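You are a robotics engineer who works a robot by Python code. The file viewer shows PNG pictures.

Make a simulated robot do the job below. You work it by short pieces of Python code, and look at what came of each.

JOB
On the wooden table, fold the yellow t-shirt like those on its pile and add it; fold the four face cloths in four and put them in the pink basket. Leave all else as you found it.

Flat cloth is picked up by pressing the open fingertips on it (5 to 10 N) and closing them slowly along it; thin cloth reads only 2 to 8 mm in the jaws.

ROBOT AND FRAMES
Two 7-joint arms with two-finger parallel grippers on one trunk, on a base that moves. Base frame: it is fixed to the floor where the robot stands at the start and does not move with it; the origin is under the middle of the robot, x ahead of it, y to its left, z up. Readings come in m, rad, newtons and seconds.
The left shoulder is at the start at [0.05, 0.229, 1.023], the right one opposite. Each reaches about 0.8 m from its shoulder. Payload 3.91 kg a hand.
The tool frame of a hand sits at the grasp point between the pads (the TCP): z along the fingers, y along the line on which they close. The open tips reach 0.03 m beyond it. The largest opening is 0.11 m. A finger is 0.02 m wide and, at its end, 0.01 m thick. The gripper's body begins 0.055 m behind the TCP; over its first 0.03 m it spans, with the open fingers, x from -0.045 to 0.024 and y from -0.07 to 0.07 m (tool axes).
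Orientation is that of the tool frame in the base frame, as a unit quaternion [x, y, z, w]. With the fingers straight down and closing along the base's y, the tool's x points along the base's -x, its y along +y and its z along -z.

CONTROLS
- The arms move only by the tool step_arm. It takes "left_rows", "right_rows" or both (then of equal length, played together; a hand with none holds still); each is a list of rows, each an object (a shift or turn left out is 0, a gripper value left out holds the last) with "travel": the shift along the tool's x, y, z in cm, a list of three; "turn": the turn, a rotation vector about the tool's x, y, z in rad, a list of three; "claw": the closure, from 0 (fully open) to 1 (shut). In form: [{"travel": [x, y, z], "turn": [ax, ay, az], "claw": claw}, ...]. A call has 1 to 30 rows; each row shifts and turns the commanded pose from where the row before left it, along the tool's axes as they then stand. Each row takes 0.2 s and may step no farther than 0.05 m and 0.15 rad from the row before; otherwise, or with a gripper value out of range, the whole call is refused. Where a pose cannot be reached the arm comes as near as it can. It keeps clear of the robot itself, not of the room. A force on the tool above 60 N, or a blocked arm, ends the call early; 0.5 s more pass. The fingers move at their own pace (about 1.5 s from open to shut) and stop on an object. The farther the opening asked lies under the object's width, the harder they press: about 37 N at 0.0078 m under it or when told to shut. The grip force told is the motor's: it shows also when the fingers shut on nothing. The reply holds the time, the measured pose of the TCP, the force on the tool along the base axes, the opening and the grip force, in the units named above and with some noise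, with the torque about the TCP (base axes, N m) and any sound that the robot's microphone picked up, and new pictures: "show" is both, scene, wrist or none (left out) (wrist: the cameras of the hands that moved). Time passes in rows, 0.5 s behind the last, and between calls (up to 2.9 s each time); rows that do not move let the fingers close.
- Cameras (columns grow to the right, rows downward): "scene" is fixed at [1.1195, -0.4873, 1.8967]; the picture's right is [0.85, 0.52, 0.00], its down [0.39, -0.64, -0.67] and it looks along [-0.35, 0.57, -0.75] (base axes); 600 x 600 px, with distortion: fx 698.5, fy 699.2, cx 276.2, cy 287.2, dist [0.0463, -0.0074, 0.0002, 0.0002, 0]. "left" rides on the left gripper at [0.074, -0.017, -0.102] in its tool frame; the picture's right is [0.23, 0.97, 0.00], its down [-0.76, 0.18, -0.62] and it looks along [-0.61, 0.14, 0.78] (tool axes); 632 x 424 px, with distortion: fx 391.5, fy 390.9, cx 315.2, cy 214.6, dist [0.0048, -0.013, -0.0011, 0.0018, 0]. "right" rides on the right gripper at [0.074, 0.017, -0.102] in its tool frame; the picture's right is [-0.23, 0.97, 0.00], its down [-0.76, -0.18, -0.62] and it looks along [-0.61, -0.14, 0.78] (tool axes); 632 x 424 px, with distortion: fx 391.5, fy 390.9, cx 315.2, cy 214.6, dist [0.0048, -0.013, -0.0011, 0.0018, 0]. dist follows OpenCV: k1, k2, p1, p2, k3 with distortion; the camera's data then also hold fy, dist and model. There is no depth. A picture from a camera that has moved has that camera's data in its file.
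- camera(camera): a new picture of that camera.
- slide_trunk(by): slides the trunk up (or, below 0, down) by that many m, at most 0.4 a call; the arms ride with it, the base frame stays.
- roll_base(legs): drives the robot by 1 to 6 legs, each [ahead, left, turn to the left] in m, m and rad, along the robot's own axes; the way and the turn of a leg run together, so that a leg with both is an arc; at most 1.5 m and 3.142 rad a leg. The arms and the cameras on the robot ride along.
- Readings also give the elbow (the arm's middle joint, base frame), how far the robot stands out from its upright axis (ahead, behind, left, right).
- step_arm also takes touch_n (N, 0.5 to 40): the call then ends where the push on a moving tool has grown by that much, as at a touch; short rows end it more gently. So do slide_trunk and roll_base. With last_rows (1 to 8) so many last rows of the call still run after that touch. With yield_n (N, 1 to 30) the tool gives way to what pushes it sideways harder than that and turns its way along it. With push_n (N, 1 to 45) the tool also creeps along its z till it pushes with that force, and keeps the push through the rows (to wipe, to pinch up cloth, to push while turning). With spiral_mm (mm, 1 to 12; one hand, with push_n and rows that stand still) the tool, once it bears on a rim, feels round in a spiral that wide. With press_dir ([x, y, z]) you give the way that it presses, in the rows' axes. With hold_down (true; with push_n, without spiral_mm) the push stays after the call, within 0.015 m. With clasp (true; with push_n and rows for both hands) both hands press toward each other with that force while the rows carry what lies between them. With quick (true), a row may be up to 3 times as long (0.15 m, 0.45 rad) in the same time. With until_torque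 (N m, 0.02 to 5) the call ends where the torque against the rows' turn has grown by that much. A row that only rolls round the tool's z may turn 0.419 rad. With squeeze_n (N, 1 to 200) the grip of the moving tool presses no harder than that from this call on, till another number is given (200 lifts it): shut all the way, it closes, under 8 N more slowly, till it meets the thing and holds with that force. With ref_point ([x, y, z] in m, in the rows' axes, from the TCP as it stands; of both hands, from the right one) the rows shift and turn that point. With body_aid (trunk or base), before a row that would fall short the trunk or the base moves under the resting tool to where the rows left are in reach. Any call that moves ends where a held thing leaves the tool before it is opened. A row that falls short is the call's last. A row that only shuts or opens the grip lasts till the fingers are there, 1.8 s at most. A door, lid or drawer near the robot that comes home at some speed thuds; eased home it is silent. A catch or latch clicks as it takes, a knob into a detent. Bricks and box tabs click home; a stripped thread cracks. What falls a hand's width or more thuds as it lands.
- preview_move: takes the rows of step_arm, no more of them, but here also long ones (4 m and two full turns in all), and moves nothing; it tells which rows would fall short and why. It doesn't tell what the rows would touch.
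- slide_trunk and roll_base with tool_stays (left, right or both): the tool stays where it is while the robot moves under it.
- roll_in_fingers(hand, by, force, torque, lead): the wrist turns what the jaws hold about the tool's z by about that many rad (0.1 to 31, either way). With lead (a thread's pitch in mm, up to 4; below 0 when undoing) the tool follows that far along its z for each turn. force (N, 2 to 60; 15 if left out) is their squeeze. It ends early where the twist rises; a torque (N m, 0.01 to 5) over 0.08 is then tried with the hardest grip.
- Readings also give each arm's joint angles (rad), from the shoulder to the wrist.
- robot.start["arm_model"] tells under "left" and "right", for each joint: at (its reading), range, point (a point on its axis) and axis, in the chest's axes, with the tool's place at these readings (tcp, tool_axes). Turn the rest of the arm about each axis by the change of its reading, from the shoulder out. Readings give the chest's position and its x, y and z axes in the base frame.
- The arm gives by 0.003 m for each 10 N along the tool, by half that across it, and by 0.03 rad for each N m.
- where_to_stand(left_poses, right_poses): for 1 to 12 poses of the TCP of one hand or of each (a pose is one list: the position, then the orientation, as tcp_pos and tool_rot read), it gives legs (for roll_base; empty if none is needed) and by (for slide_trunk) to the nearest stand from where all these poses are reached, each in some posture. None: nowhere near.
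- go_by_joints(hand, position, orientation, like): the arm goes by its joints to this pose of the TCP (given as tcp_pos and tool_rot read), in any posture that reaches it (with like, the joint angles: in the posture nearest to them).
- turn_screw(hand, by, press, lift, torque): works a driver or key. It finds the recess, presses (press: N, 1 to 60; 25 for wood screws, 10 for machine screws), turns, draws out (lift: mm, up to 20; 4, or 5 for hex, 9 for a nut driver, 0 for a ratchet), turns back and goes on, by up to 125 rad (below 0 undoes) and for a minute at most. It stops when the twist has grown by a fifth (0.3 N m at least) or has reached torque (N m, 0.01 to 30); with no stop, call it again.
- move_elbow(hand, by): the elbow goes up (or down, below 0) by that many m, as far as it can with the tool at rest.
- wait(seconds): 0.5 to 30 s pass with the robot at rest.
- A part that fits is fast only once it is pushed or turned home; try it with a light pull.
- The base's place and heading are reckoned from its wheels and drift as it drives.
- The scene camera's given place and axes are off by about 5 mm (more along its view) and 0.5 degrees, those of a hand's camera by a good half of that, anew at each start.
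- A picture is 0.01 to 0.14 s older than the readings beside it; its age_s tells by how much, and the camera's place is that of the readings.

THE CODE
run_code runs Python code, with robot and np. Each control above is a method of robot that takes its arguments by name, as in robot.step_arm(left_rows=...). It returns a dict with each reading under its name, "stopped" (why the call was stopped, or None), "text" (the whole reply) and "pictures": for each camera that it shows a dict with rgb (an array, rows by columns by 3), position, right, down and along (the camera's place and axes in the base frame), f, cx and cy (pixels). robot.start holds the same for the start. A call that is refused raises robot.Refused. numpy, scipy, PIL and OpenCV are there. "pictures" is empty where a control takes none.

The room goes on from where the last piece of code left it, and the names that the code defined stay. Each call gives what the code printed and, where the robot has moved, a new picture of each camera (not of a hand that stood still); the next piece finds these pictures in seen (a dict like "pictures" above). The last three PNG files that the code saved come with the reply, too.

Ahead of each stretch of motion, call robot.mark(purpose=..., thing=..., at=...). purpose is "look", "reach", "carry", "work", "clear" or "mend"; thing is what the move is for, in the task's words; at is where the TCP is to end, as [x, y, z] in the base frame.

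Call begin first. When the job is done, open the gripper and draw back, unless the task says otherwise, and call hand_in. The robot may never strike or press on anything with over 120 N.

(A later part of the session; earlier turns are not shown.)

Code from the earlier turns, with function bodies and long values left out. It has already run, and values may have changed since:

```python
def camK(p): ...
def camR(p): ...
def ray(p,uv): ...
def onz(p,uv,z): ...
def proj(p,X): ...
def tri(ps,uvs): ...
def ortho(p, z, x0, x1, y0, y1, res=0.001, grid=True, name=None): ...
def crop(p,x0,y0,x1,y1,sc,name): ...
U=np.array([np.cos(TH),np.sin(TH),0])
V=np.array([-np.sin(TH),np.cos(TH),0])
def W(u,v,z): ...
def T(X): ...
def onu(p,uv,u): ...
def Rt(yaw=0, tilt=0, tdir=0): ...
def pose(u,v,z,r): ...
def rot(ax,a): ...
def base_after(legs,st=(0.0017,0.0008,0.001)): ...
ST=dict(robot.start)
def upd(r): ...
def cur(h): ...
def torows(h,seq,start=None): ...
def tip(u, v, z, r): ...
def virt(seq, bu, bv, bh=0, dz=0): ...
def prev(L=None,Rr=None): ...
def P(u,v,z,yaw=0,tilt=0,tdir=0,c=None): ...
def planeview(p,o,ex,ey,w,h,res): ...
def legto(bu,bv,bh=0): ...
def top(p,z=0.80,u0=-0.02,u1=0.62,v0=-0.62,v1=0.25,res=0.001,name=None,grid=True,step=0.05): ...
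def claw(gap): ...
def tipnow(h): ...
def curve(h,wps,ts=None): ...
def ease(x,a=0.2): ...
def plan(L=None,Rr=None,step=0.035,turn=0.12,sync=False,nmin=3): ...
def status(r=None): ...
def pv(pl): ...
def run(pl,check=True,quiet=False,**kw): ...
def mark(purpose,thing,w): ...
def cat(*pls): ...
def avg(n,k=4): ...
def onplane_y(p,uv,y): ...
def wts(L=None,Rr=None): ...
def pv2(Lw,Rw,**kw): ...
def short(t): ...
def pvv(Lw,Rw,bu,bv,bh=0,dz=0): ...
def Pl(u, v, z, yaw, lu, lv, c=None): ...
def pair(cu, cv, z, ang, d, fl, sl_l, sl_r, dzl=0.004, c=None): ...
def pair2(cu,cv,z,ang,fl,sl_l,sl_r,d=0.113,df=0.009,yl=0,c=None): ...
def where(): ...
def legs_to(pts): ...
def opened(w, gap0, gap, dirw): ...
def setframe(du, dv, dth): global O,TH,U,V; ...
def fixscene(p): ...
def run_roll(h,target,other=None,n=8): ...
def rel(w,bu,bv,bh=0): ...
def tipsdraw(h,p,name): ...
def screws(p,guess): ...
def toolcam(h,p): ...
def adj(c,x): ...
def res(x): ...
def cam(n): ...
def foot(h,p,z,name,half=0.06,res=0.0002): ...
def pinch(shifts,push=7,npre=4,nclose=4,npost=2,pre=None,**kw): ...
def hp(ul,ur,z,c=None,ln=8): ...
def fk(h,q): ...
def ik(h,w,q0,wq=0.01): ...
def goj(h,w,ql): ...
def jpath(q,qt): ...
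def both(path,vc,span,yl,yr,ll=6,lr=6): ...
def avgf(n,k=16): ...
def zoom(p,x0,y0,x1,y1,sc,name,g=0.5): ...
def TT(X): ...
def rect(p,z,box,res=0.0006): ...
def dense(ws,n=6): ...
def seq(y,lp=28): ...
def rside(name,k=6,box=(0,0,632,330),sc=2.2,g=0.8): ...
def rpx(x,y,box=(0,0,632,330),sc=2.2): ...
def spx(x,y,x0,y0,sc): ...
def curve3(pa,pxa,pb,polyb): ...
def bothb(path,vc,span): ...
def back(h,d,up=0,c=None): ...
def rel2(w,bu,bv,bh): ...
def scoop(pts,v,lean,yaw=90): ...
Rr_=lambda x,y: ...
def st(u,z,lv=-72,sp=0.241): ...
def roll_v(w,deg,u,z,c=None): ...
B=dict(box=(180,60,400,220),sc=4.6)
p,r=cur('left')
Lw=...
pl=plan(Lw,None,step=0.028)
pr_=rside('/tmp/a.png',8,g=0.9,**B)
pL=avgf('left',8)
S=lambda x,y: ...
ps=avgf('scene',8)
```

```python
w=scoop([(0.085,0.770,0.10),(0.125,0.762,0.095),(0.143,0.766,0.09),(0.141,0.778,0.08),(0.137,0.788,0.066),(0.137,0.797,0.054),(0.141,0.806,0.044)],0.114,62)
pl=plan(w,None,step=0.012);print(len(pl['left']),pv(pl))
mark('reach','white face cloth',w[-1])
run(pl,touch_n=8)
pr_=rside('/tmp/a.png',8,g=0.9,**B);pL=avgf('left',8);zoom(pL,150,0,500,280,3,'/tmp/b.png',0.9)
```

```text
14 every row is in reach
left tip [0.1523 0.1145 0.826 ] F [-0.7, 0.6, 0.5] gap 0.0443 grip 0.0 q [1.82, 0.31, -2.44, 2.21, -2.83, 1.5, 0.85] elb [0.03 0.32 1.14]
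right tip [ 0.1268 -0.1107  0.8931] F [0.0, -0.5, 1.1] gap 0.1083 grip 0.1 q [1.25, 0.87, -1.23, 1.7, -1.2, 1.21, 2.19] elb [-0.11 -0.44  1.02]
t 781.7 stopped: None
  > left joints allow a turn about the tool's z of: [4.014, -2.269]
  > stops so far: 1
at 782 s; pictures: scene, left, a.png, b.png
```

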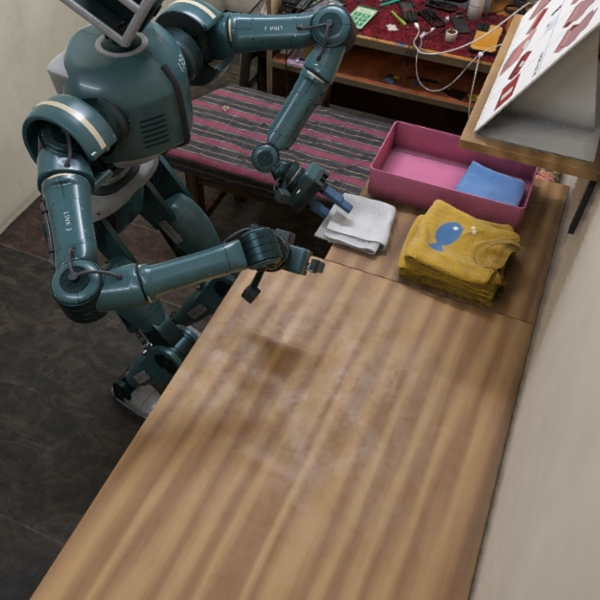

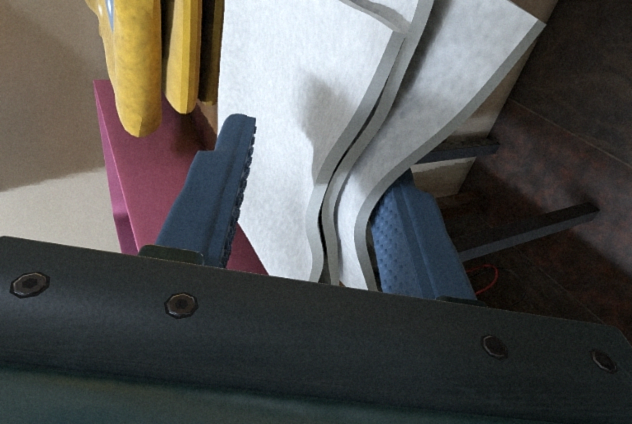

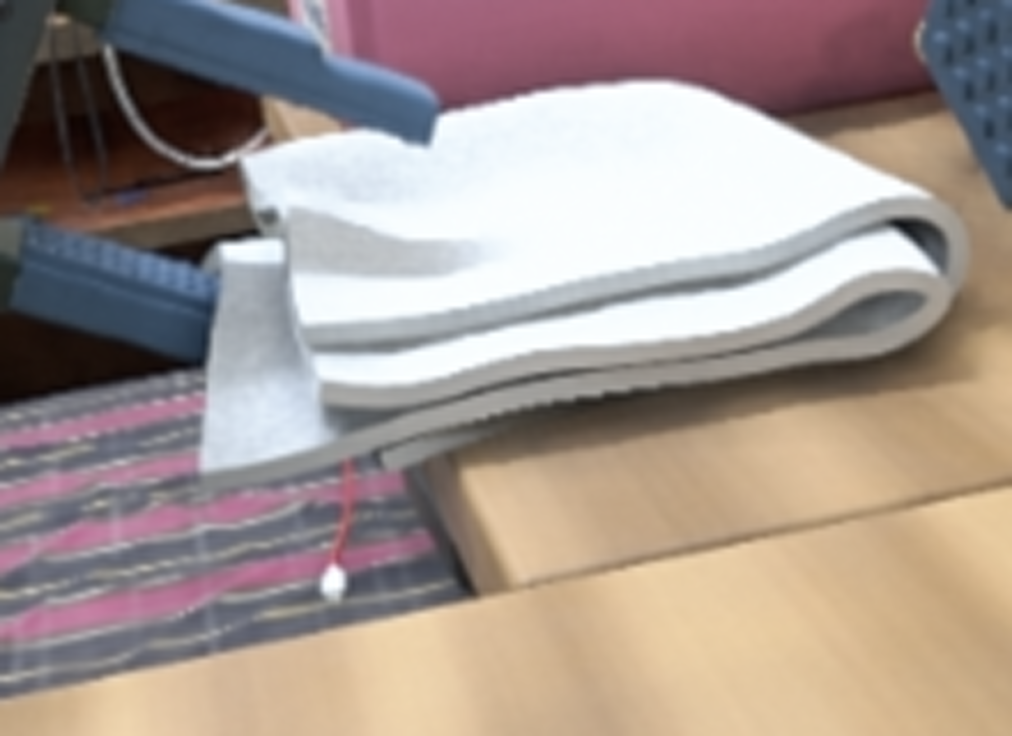

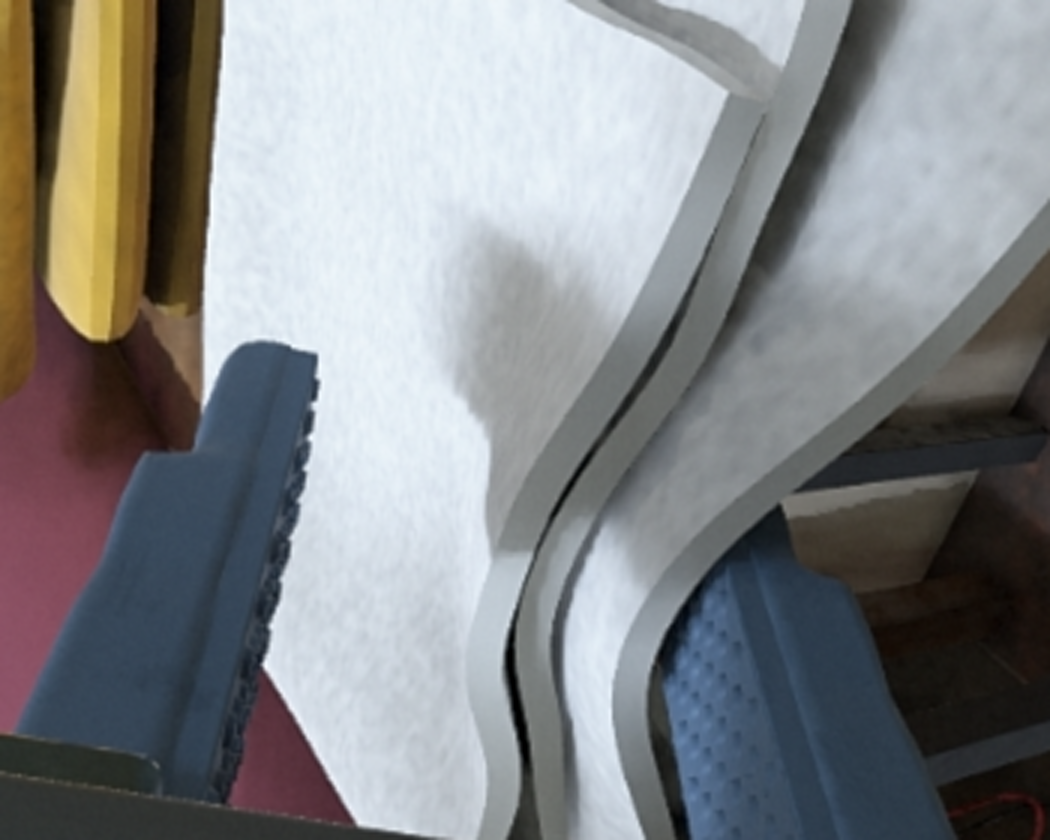

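```python
w=scoop([(0.143,0.810,0.03),(0.144,0.811,0.018),(0.144,0.811,0.0)],0.114,62)
pl=plan(w,None,step=0.005,nmin=4);pl['left']+=[pl['left'][-1]]*4
mark('reach','white face cloth',w[-1])
run(pl,squeeze_n=20)
if ST['left_finger_gap']>0.008:
    Lw=[P(0.152,0.116,0.875,90,58),P(0.17,0.135,0.975,90,52)]
    mark('carry','white face cloth',Lw[-1])
    run(plan(Lw,None,step=0.022))
    B=dict(box=(180,60,480,330),sc=3.4)
    pr_=rside('/tmp/a.png',8,g=0.9,**B);ps=avgf('scene',8);zoom(ps,270,100,530,280,4,'/tmp/c.png',0.9)
```

```text
left tip [0.1477 0.1139 0.8172] F [-0.5, 0.5, 0.8] gap 0.0098 grip 20.7 q [1.79, 0.29, -2.45, 2.21, -2.84, 1.52, 0.87] elb [0.03 0.31 1.14]
right tip [ 0.1268 -0.1107  0.8931] F [0.2, -0.6, 1.0] gap 0.1083 grip 0.0 q [1.25, 0.87, -1.23, 1.7, -1.2, 1.21, 2.19] elb [-0.11 -0.44  1.02]
t 784.1 stopped: None
  > left joints allow a turn about the tool's z of: [4.014, -2.094]
  > stops so far: 1
left tip [0.1695 0.1352 0.9747] F [-0.5, 0.2, 0.2] gap 0.0098 grip 20.9 q [2.26, 0.61, -2.2, 2.28, -2.24, 1.21, 0.34] elb [-0.05  0.4   1.24]
right tip [ 0.1268 -0.1108  0.8931] F [-0.1, -0.4, 1.1] gap 0.1083 grip 0.1 q [1.25, 0.87, -1.23, 1.7, -1.2, 1.21, 2.19] elb [-0.11 -0.44  1.02]
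t 786.3 stopped: None
  > left joints allow a turn about the tool's z of: [3.665, -3.665]
  > stops so far: 1
at 788 s; pictures: scene, left, a.png, c.png
```

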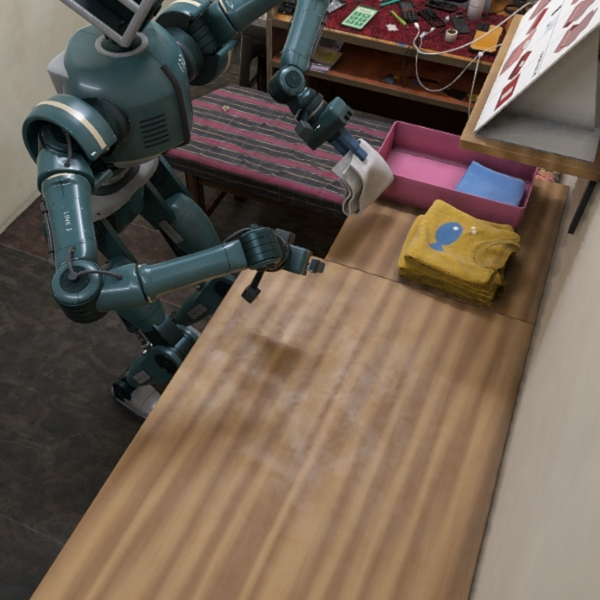

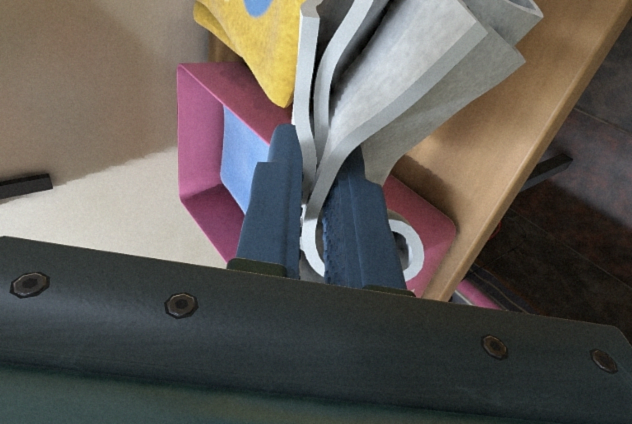

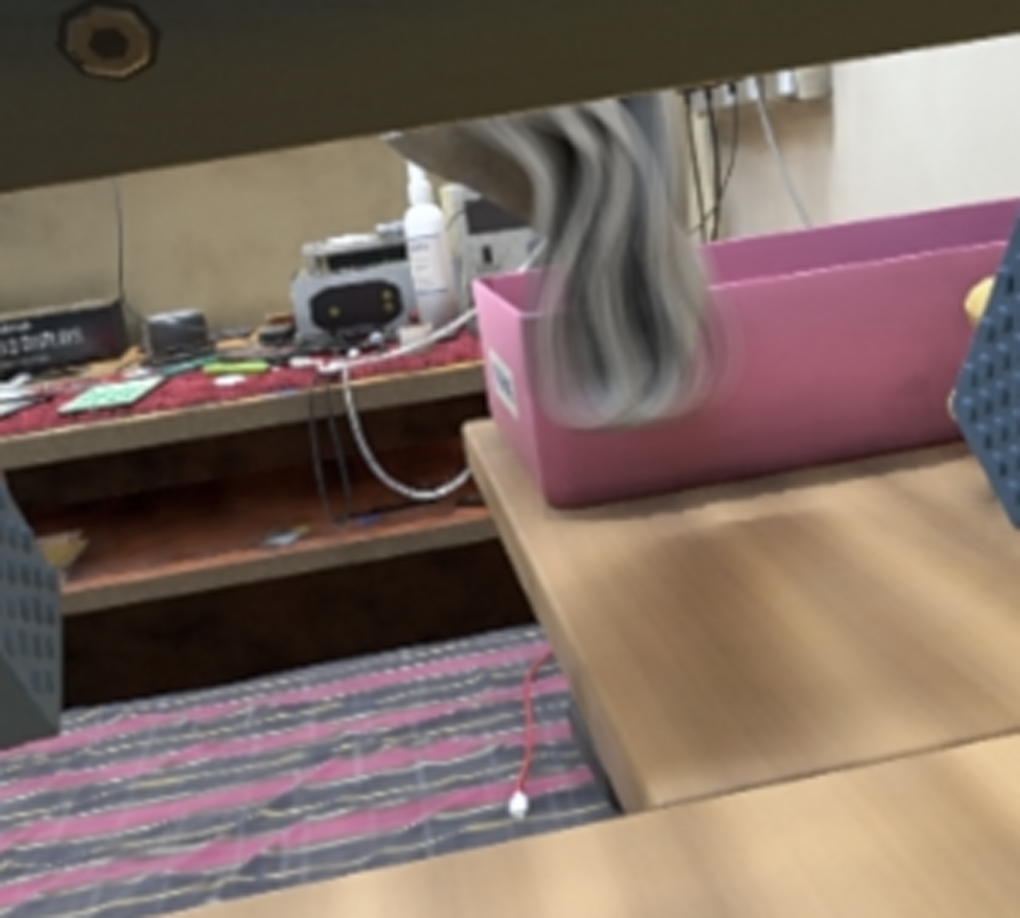

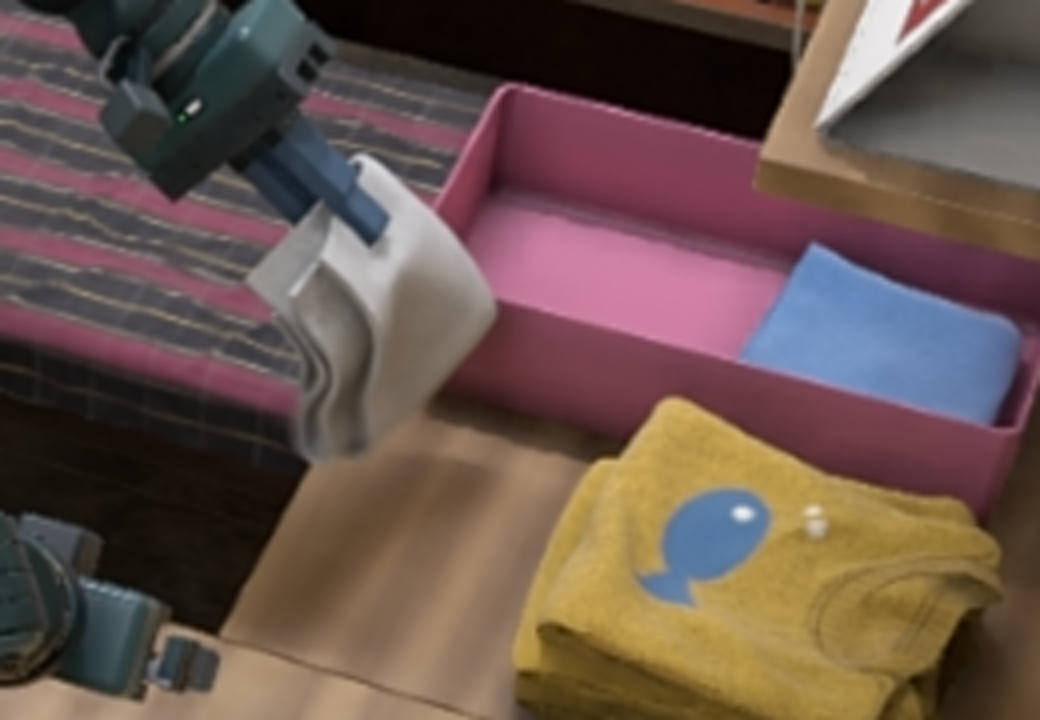

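```python
Lw=[P(0.195,0.19,1.012,90,51),P(0.26,0.30,1.008,90,50),P(0.288,0.335,0.97,90,50),P(0.292,0.335,0.93,90,50)]
pl=plan(Lw,None,step=0.022);print(len(pl['left']),pv(pl))
L3_=[P(0.29,0.335,0.915,90,48),P(0.27,0.335,0.893,90,43),P(0.246,0.335,0.864,90,35),P(0.227,0.335,0.83,90,24)]
print(prev(Lw+L3_,None))
mark('carry','white face cloth',L3_[-1])
run(pl)
```

```text
20 every row is in reach
every row is in reach
left tip [0.2917 0.335  0.9297] F [-0.2, 0.4, -0.1] gap 0.0098 grip 20.7 q [1.98, 1.12, -2.13, 1.83, -2.23, 0.79, -0.44] elb [-0.11  0.51  1.13]
right tip [ 0.1268 -0.1108  0.8931] F [0.0, -0.5, 1.0] gap 0.1083 grip 0.0 q [1.25, 0.87, -1.23, 1.7, -1.2, 1.21, 2.2] elb [-0.11 -0.44  1.02]
t 793.1 stopped: None
  > left joints allow a turn about the tool's z of: [2.793, -3.665]
  > stops so far: 1
at 793 s; pictures: scene, left
```

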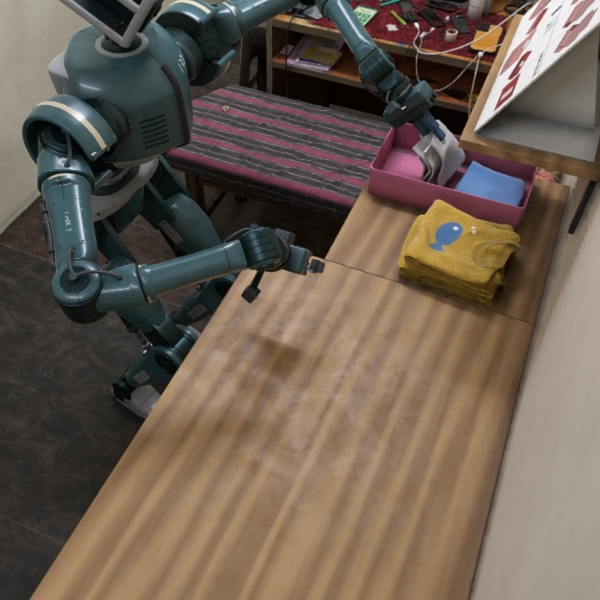

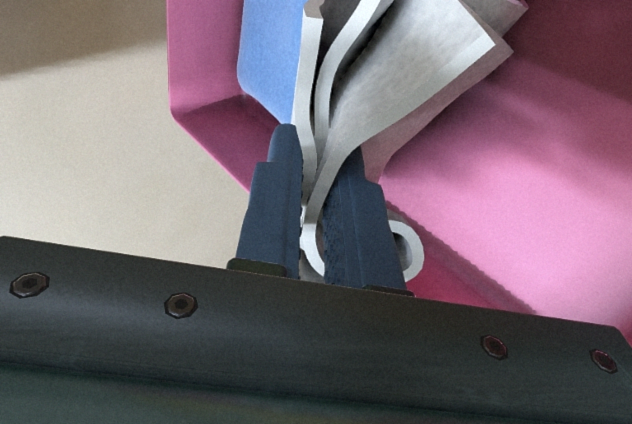

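```python
pL=avgf('left',8);ps=avgf('scene',8);zoom(ps,350,70,550,240,5,'/tmp/c.png',0.9);zoom(pL,100,0,560,300,2.2,'/tmp/b.png',0.8)
```

```text
at 794 s; pictures: c.png, b.png
```

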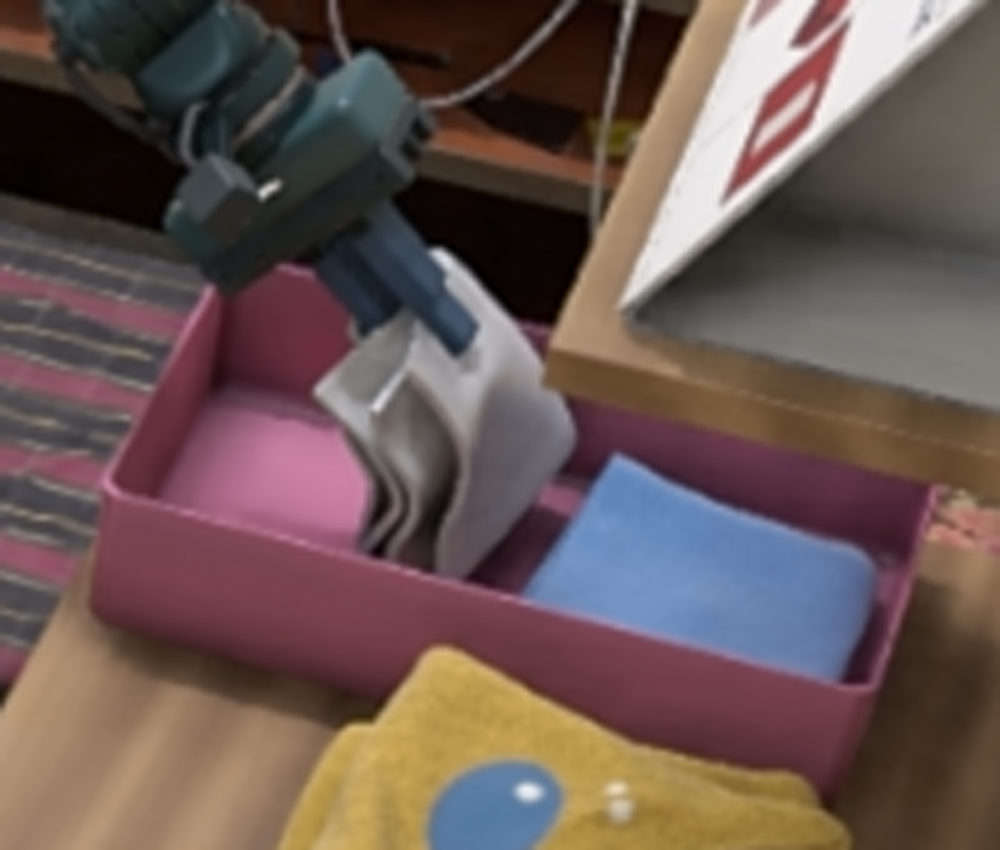

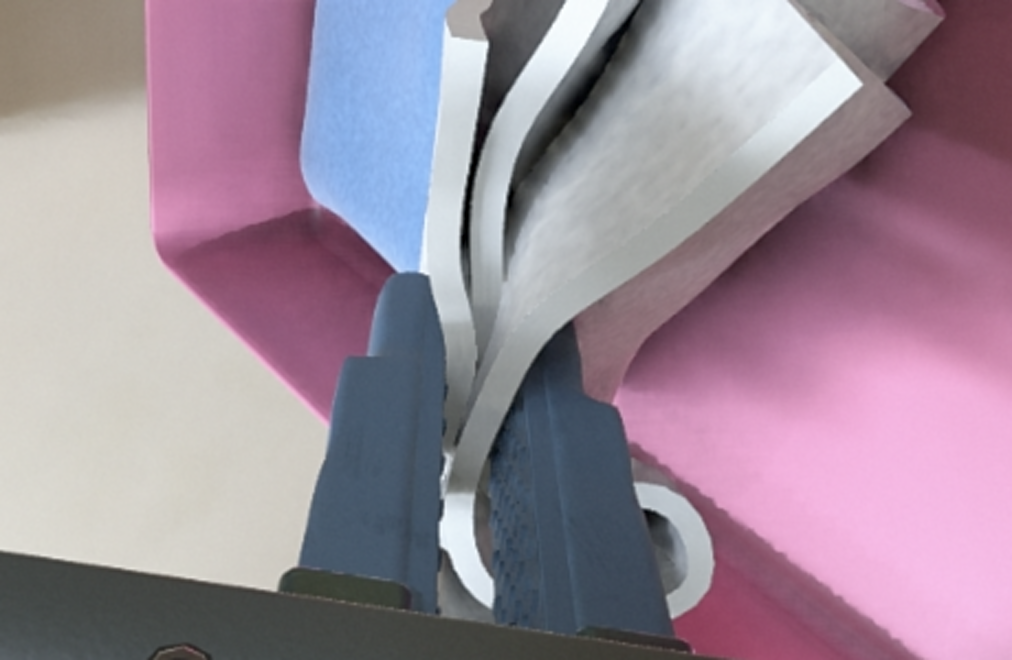

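```python
L3_=[P(0.292,0.335,0.912,90,49),P(0.268,0.335,0.889,90,44),P(0.242,0.335,0.861,90,35),P(0.223,0.335,0.830,90,24)]
mark('carry','white face cloth',L3_[-1])
run(plan(L3_,None,step=0.014),touch_n=8)
pL=avgf('left',8);ps=avgf('scene',8);zoom(ps,350,70,550,240,5,'/tmp/c.png',0.9);zoom(pL,60,0,560,300,2.0,'/tmp/b.png',0.8)
```

```text
left tip [0.2233 0.3349 0.8301] F [-0.3, -0.3, 1.0] gap 0.0096 grip 20.9 q [1.87, 1.08, -2.12, 1.78, -1.82, 0.96, -0.71] elb [-0.1   0.51  1.12]
right tip [ 0.1267 -0.1108  0.8932] F [-0.1, -0.4, 1.1] gap 0.1083 grip 0.0 q [1.25, 0.87, -1.23, 1.7, -1.2, 1.21, 2.19] elb [-0.11 -0.44  1.02]
t 798.9 stopped: None
  > left joints allow a turn about the tool's z of: [2.269, -3.665]
  > stops so far: 1
at 799 s; pictures: scene, left, c.png, b.png
```

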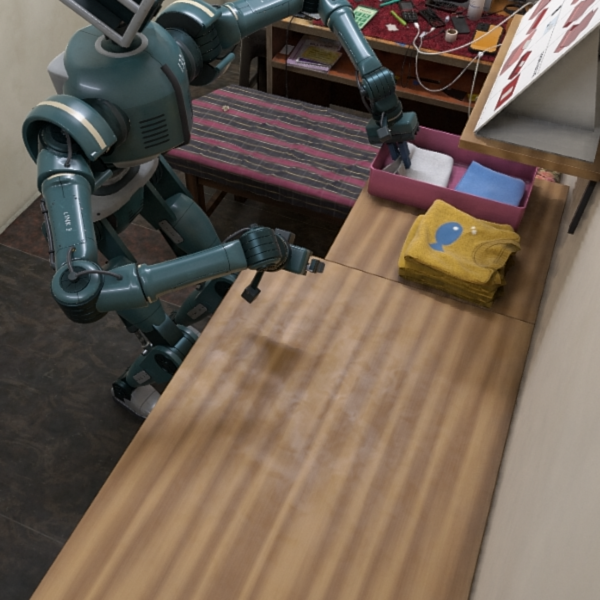

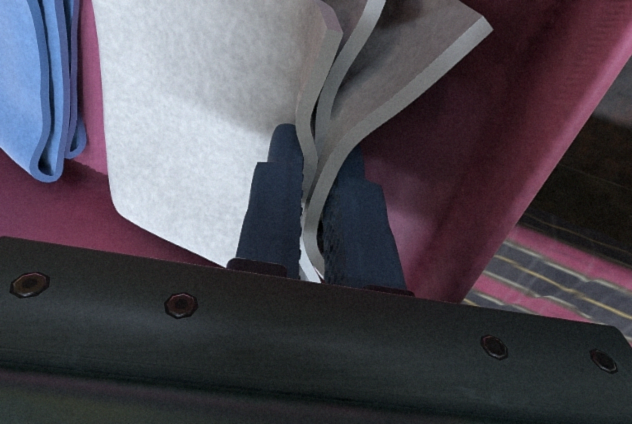

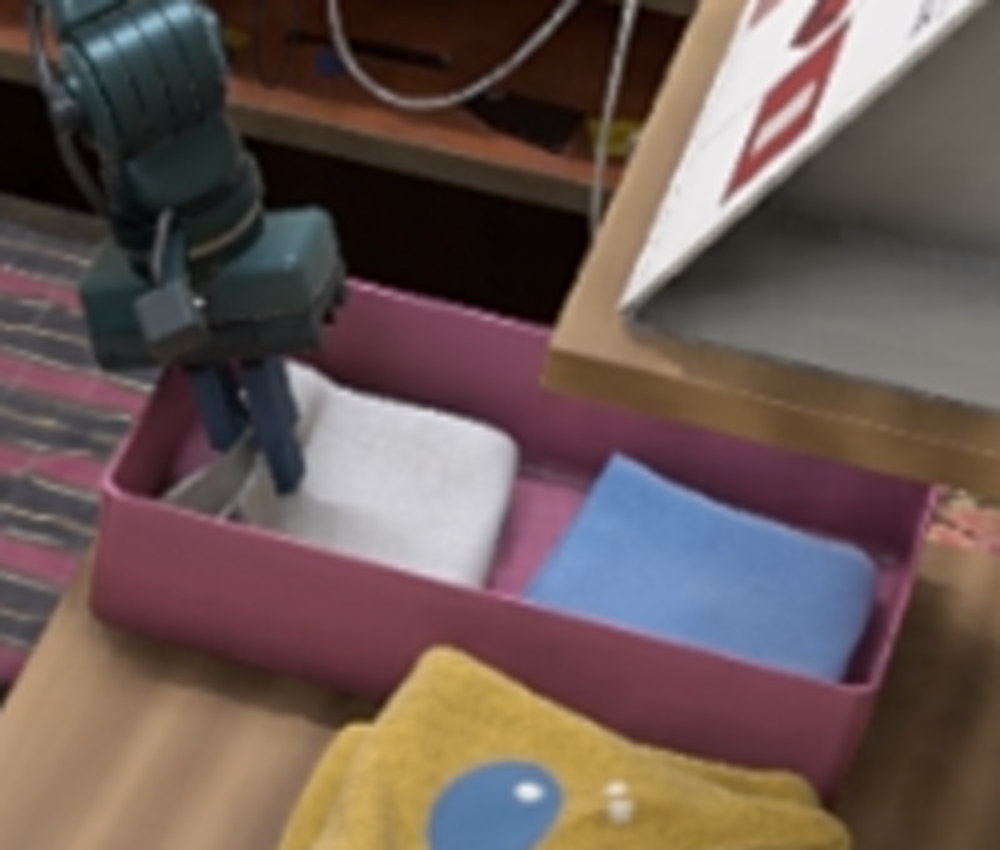

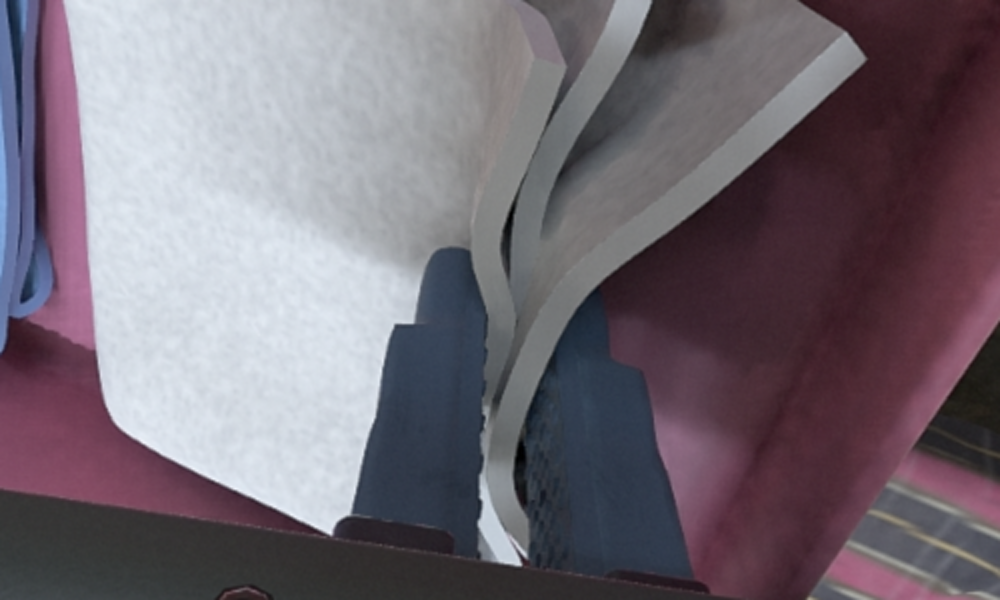

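```python
p,r=cur('left');up=np.array([0,0,1.])
sq=[(p+up*0.002,r,claw(0.018)),(p+up*0.005-U*0.002,r,claw(0.026)),(p+up*0.008-U*0.004,r,claw(0.032)),(p+up*0.008-U*0.004,r,claw(0.032))]
p1=sq[-1][0]
sq+=[(p1-r.apply([0,0,d]),r,claw(0.032)) for d in(0.006,0.016,0.028,0.04,0.05)]
mark('clear','white face cloth',sq[-1])
run({'left':sq},quiet=True)
Lw=[Pl(0.225,0.315,0.895,91,15,0),Pl(0.25,0.29,0.895,92,6,0)]
run(plan(Lw,None,step=0.02))
pL=avgf('left',12);ps=avgf('scene',8);zoom(ps,350,70,550,240,5,'/tmp/c.png',0.9);zoom(pL,60,0,560,300,2.0,'/tmp/b.png',0.7)
```

```text
left tip [0.2497 0.2897 0.8947] F [0.0, 0.0, -0.1] gap 0.0317 grip 0.1 q [1.89, 0.76, -2.0, 1.35, -1.36, 1.35, -0.94] elb [-0.03  0.44  1.15]
right tip [ 0.1265 -0.1105  0.8934] F [-0.2, -0.6, 1.1] gap 0.1083 grip 0.1 q [1.25, 0.87, -1.23, 1.71, -1.2, 1.2, 2.19] elb [-0.11 -0.44  1.02]
t 802.6 stopped: None
  > left joints allow a turn about the tool's z of: [1.92, -4.014]
  > stops so far: 1
at 803 s; pictures: scene, left, c.png, b.png
```

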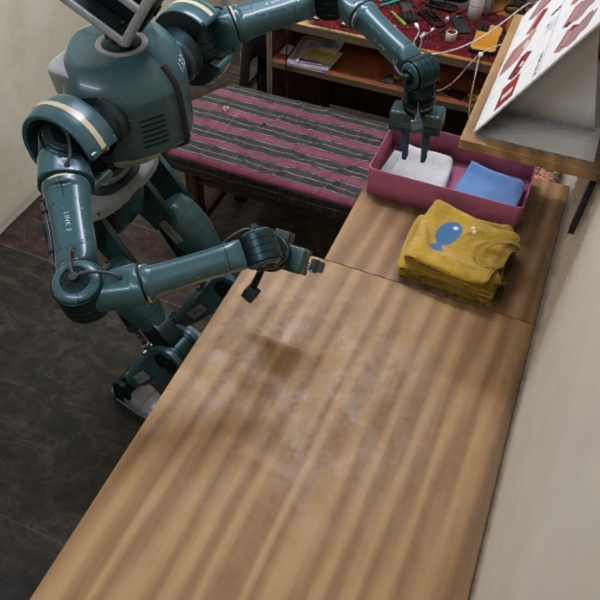

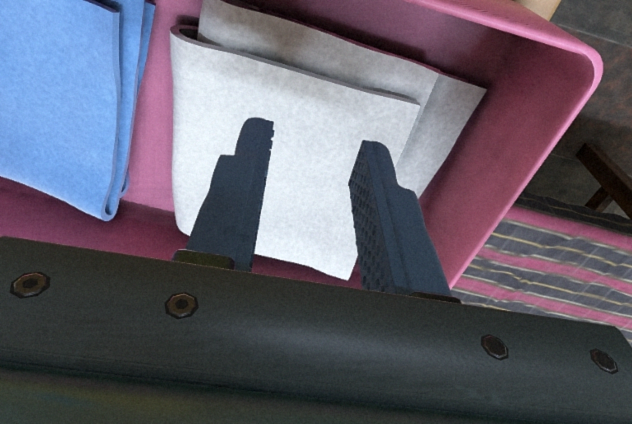

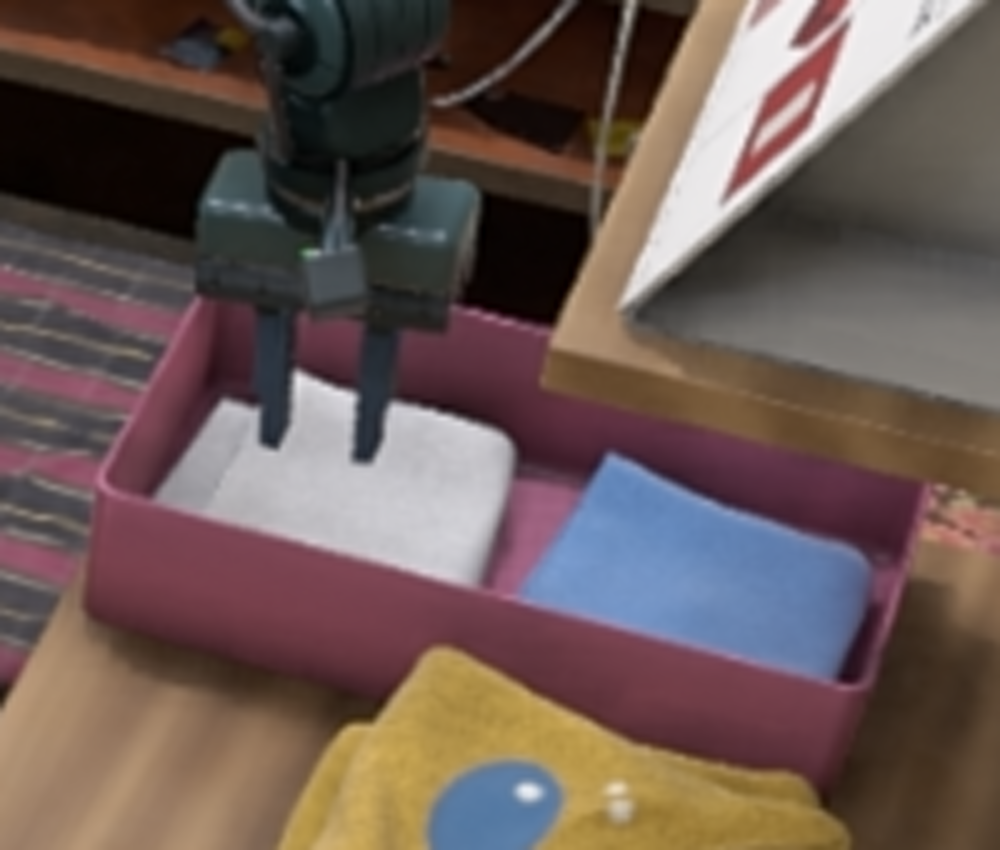

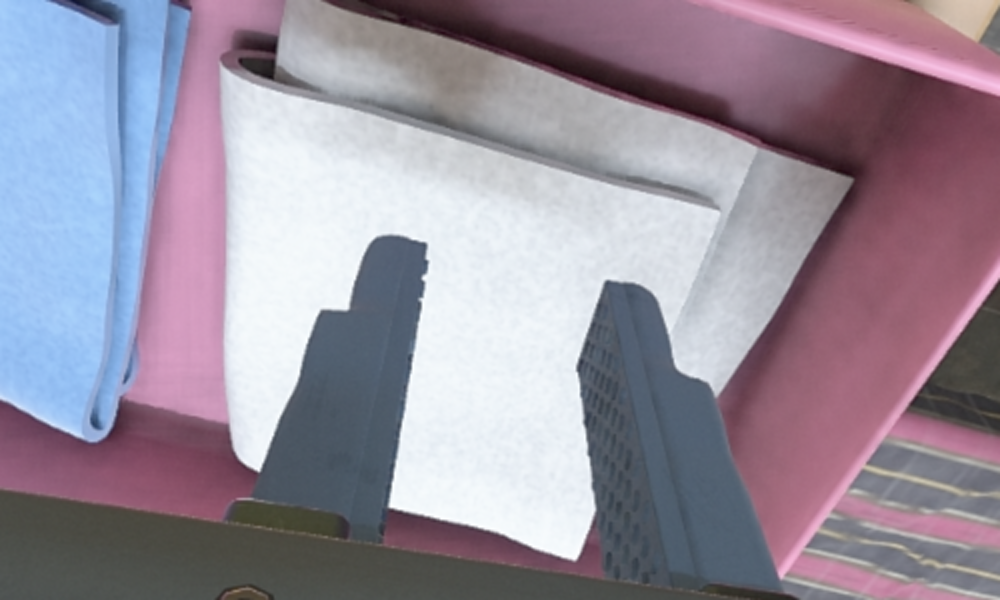

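```python
pA=pL
SG=(-0.31,-0.68,0)
Lv=Pl(0.13,-0.78,0.99,0,-8,0,claw(0.04));Rv=Pl(0.25,-0.96,0.99,-180,0,0,claw(0.04))
Lt=rel2(Lv,*SG);Rt_=rel2(Rv,*SG)
mark('reach','green face cloth',Lt)
run(plan([Pl(0.20,0.265,0.935,88,4,0)],None,step=0.025),quiet=True)
pB=avgf('left',12);zoom(pB,60,0,560,300,2.0,'/tmp/b.png',0.7)
print(TT(Lt[0]),TT(Rt_[0]))
```

```text
[ 0.0998 -0.1084  1.0197] [ 0.2028 -0.296   1.02  ]
at 804 s; pictures: scene, left, b.png
```

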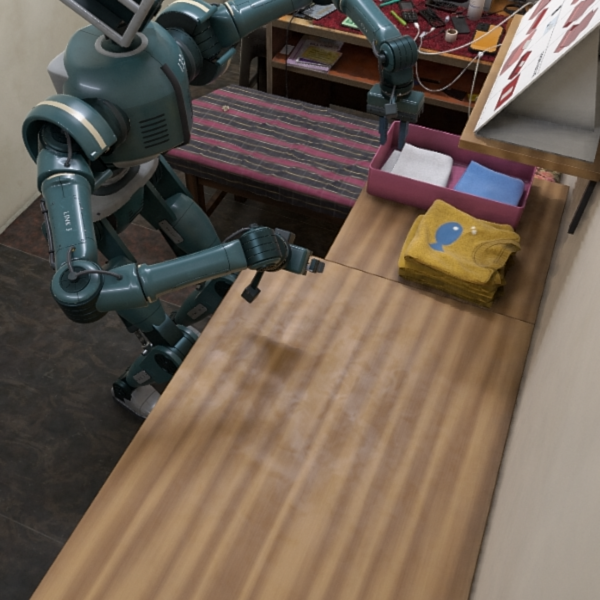

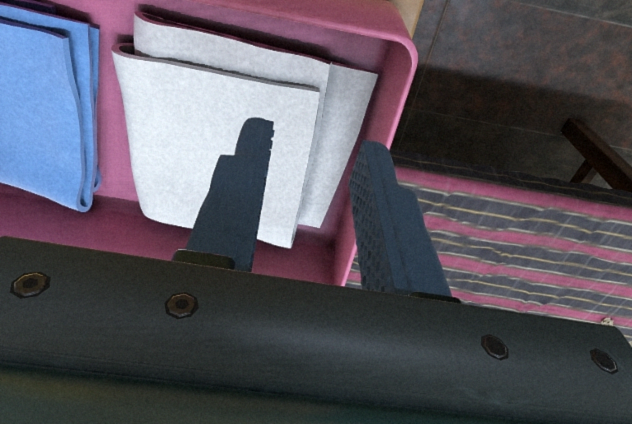

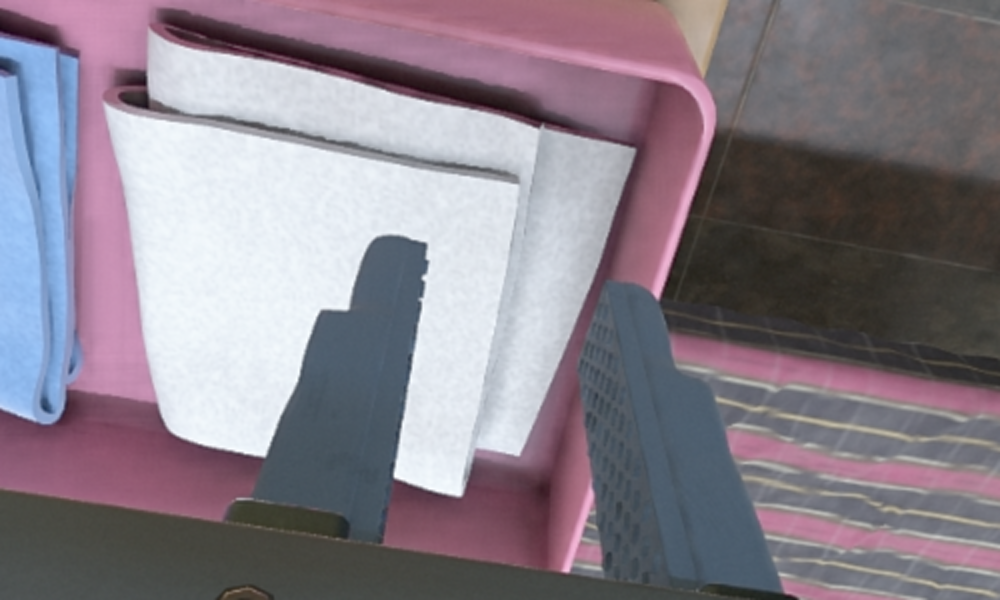

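```python
S=lambda x,y:spx(x,y,60,0,2.0)
for k,(a,b) in {'L1':((719,211),(518,183)),'L2':((757,148),(541,128)),'L3':((853,177),(636,148)),'crTop':((578,561),(461,497)),'fold':((221,62),(104,102)),'blueL1':((108,24),(5,76))}.items():
    X,e=tri([pA,pB],[S(*a),S(*b)]);print(k,TT(X),e)
```

```text
L1 [0.2024 0.2813 0.8313] [array([ 0.2, -1. ]), array([-0. ,  0.8])]
L2 [0.1988 0.2655 0.8255] [array([ 0.2, -1.2]), array([-0. ,  0.9])]
L3 [0.1676 0.2687 0.8124] [array([-0. , -0.2]), array([-0. ,  0.1])]
crTop [0.2001 0.4001 0.8478] [array([-0.1,  0.1]), array([ 0. , -0.1])]
fold [0.332  0.2848 0.8274] [array([0.1, 0.4]), array([-0.1, -0.3])]
blueL1 [0.3539 0.2794 0.8393] [array([-0.3, -1.3]), array([0.3, 0.9])]
at 804 s; pictures: none, as the robot has not moved
```

```python
Lw=[Pl(0.14,0.14,0.985,62,0,0),Lt]
Rw=[Pl(0.15,-0.20,0.95,-235,0,22),Rt_]
pl=plan(Lw,Rw,step=0.04,turn=0.14);print(len(pl['left']),pv(pl))
mark('reach','green face cloth',Lv)
run(pl,quiet=True)
r=upd(robot.roll_base(legs=legs_to([SG])));status(r);print(where())
pL=avgf('left',12);pr_=avgf('right',12)
top(pL,z=0.806,u0=-0.04,u1=0.36,v0=-1.06,v1=-0.66,res=0.0004,name='/tmp/a.png',step=0.02)
top(pr_,z=0.806,u0=-0.04,u1=0.36,v0=-1.06,v1=-0.66,res=0.0004,name='/tmp/b.png',step=0.02)
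```

```text
16 every row is in reach
left tip [ 0.1351 -0.7633  0.9904] F [0.1, -0.4, 0.1] gap 0.0406 grip 0.0 q [1.9, -0.15, -1.64, 1.02, -1.1, 1.69, -1.96] elb [ 0.03 -0.5   1.18]
right tip [ 0.2564 -0.9422  0.99  ] F [0.3, -0.4, 0.6] gap 0.0403 grip 0.1 q [1.73, 0.69, -1.42, 1.18, -1.55, 1.85, 0.52] elb [-0.   -1.07  1.13]
t 814.0 stopped: None
  > stops so far: 1
(array([-0.305, -0.663]), 1.0)
at 814 s; pictures: scene, right, left, a.png, b.png
```

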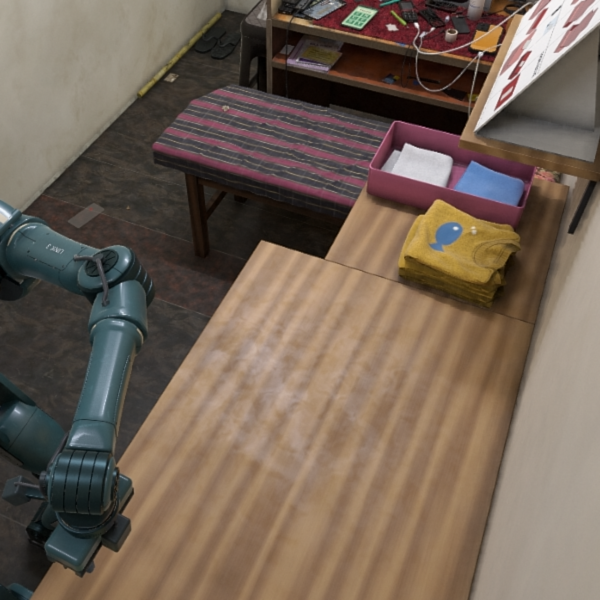

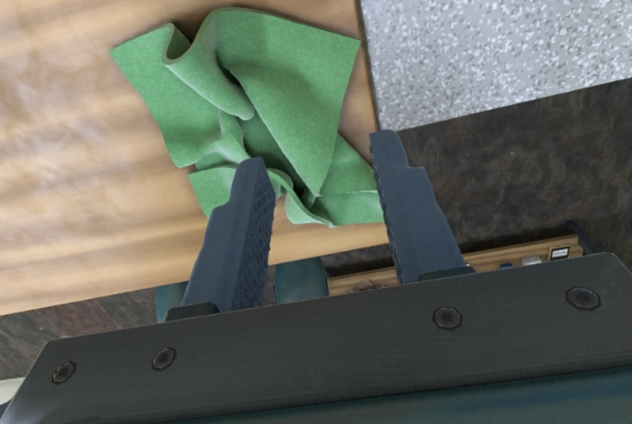

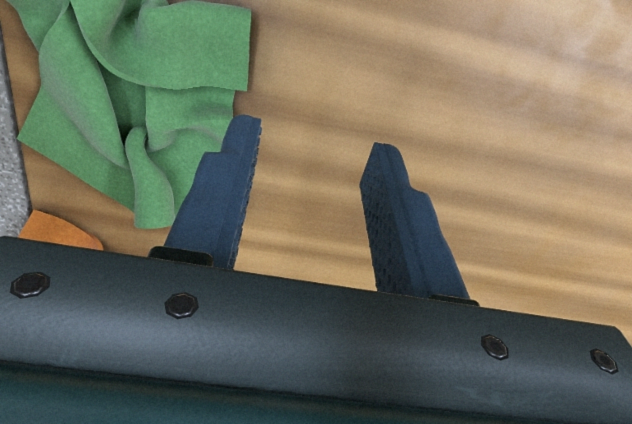

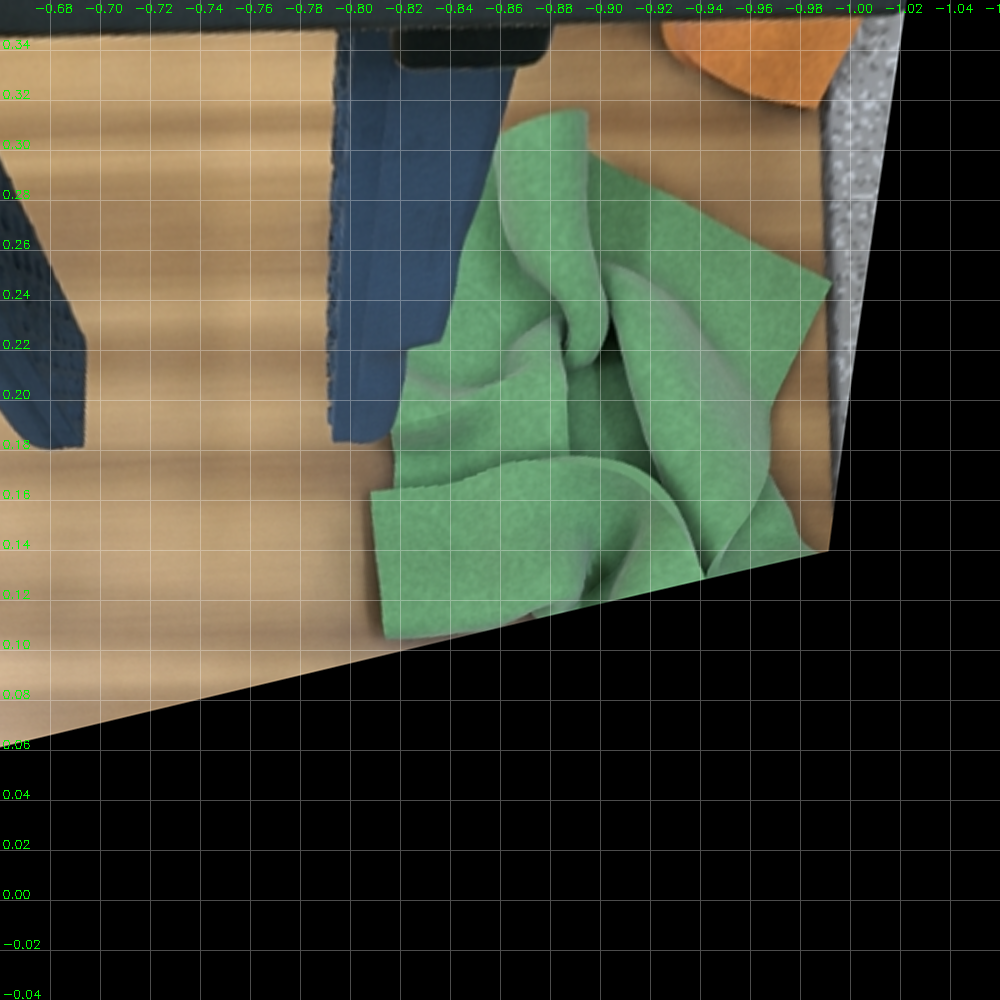

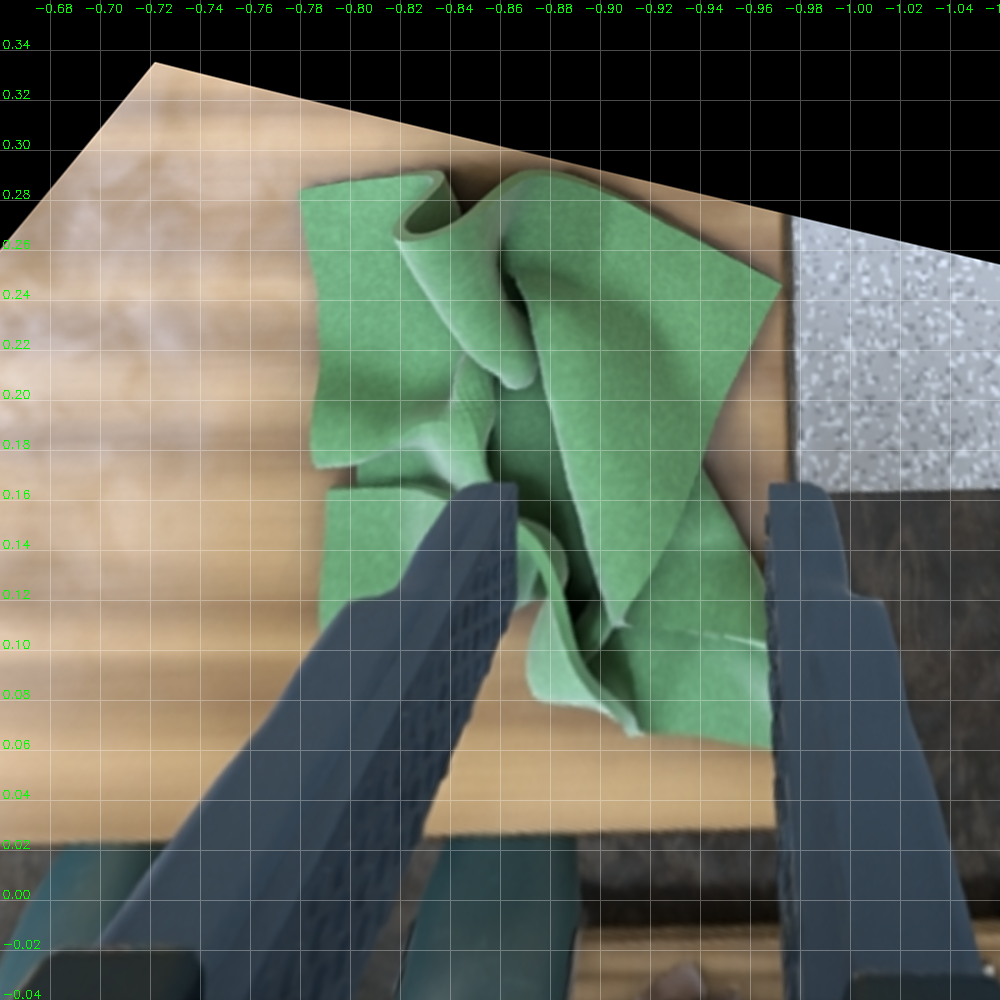

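```python
zoom(pL,0,0,300,260,3.4,'/tmp/a.png',0.8);zoom(pr_,90,0,410,240,3.2,'/tmp/b.png',0.9)
for k,(a,b) in {'G2':((18,138),(360,40)),'flap':((248,91),(188,174))}.items():
    X,e=tri([pL,pr_],[np.array(a,float),np.array(b,float)]);print(k,TT(X),e)
```

```text
G2 [ 0.2448 -0.9776  0.8165] [array([9.1, 5.7]), array([8.6, 4.6])]
flap [ 0.1651 -0.8012  0.8141] [array([5.3, 6.1]), array([6.6, 1.9])]
at 814 s; pictures: a.png, b.png
```

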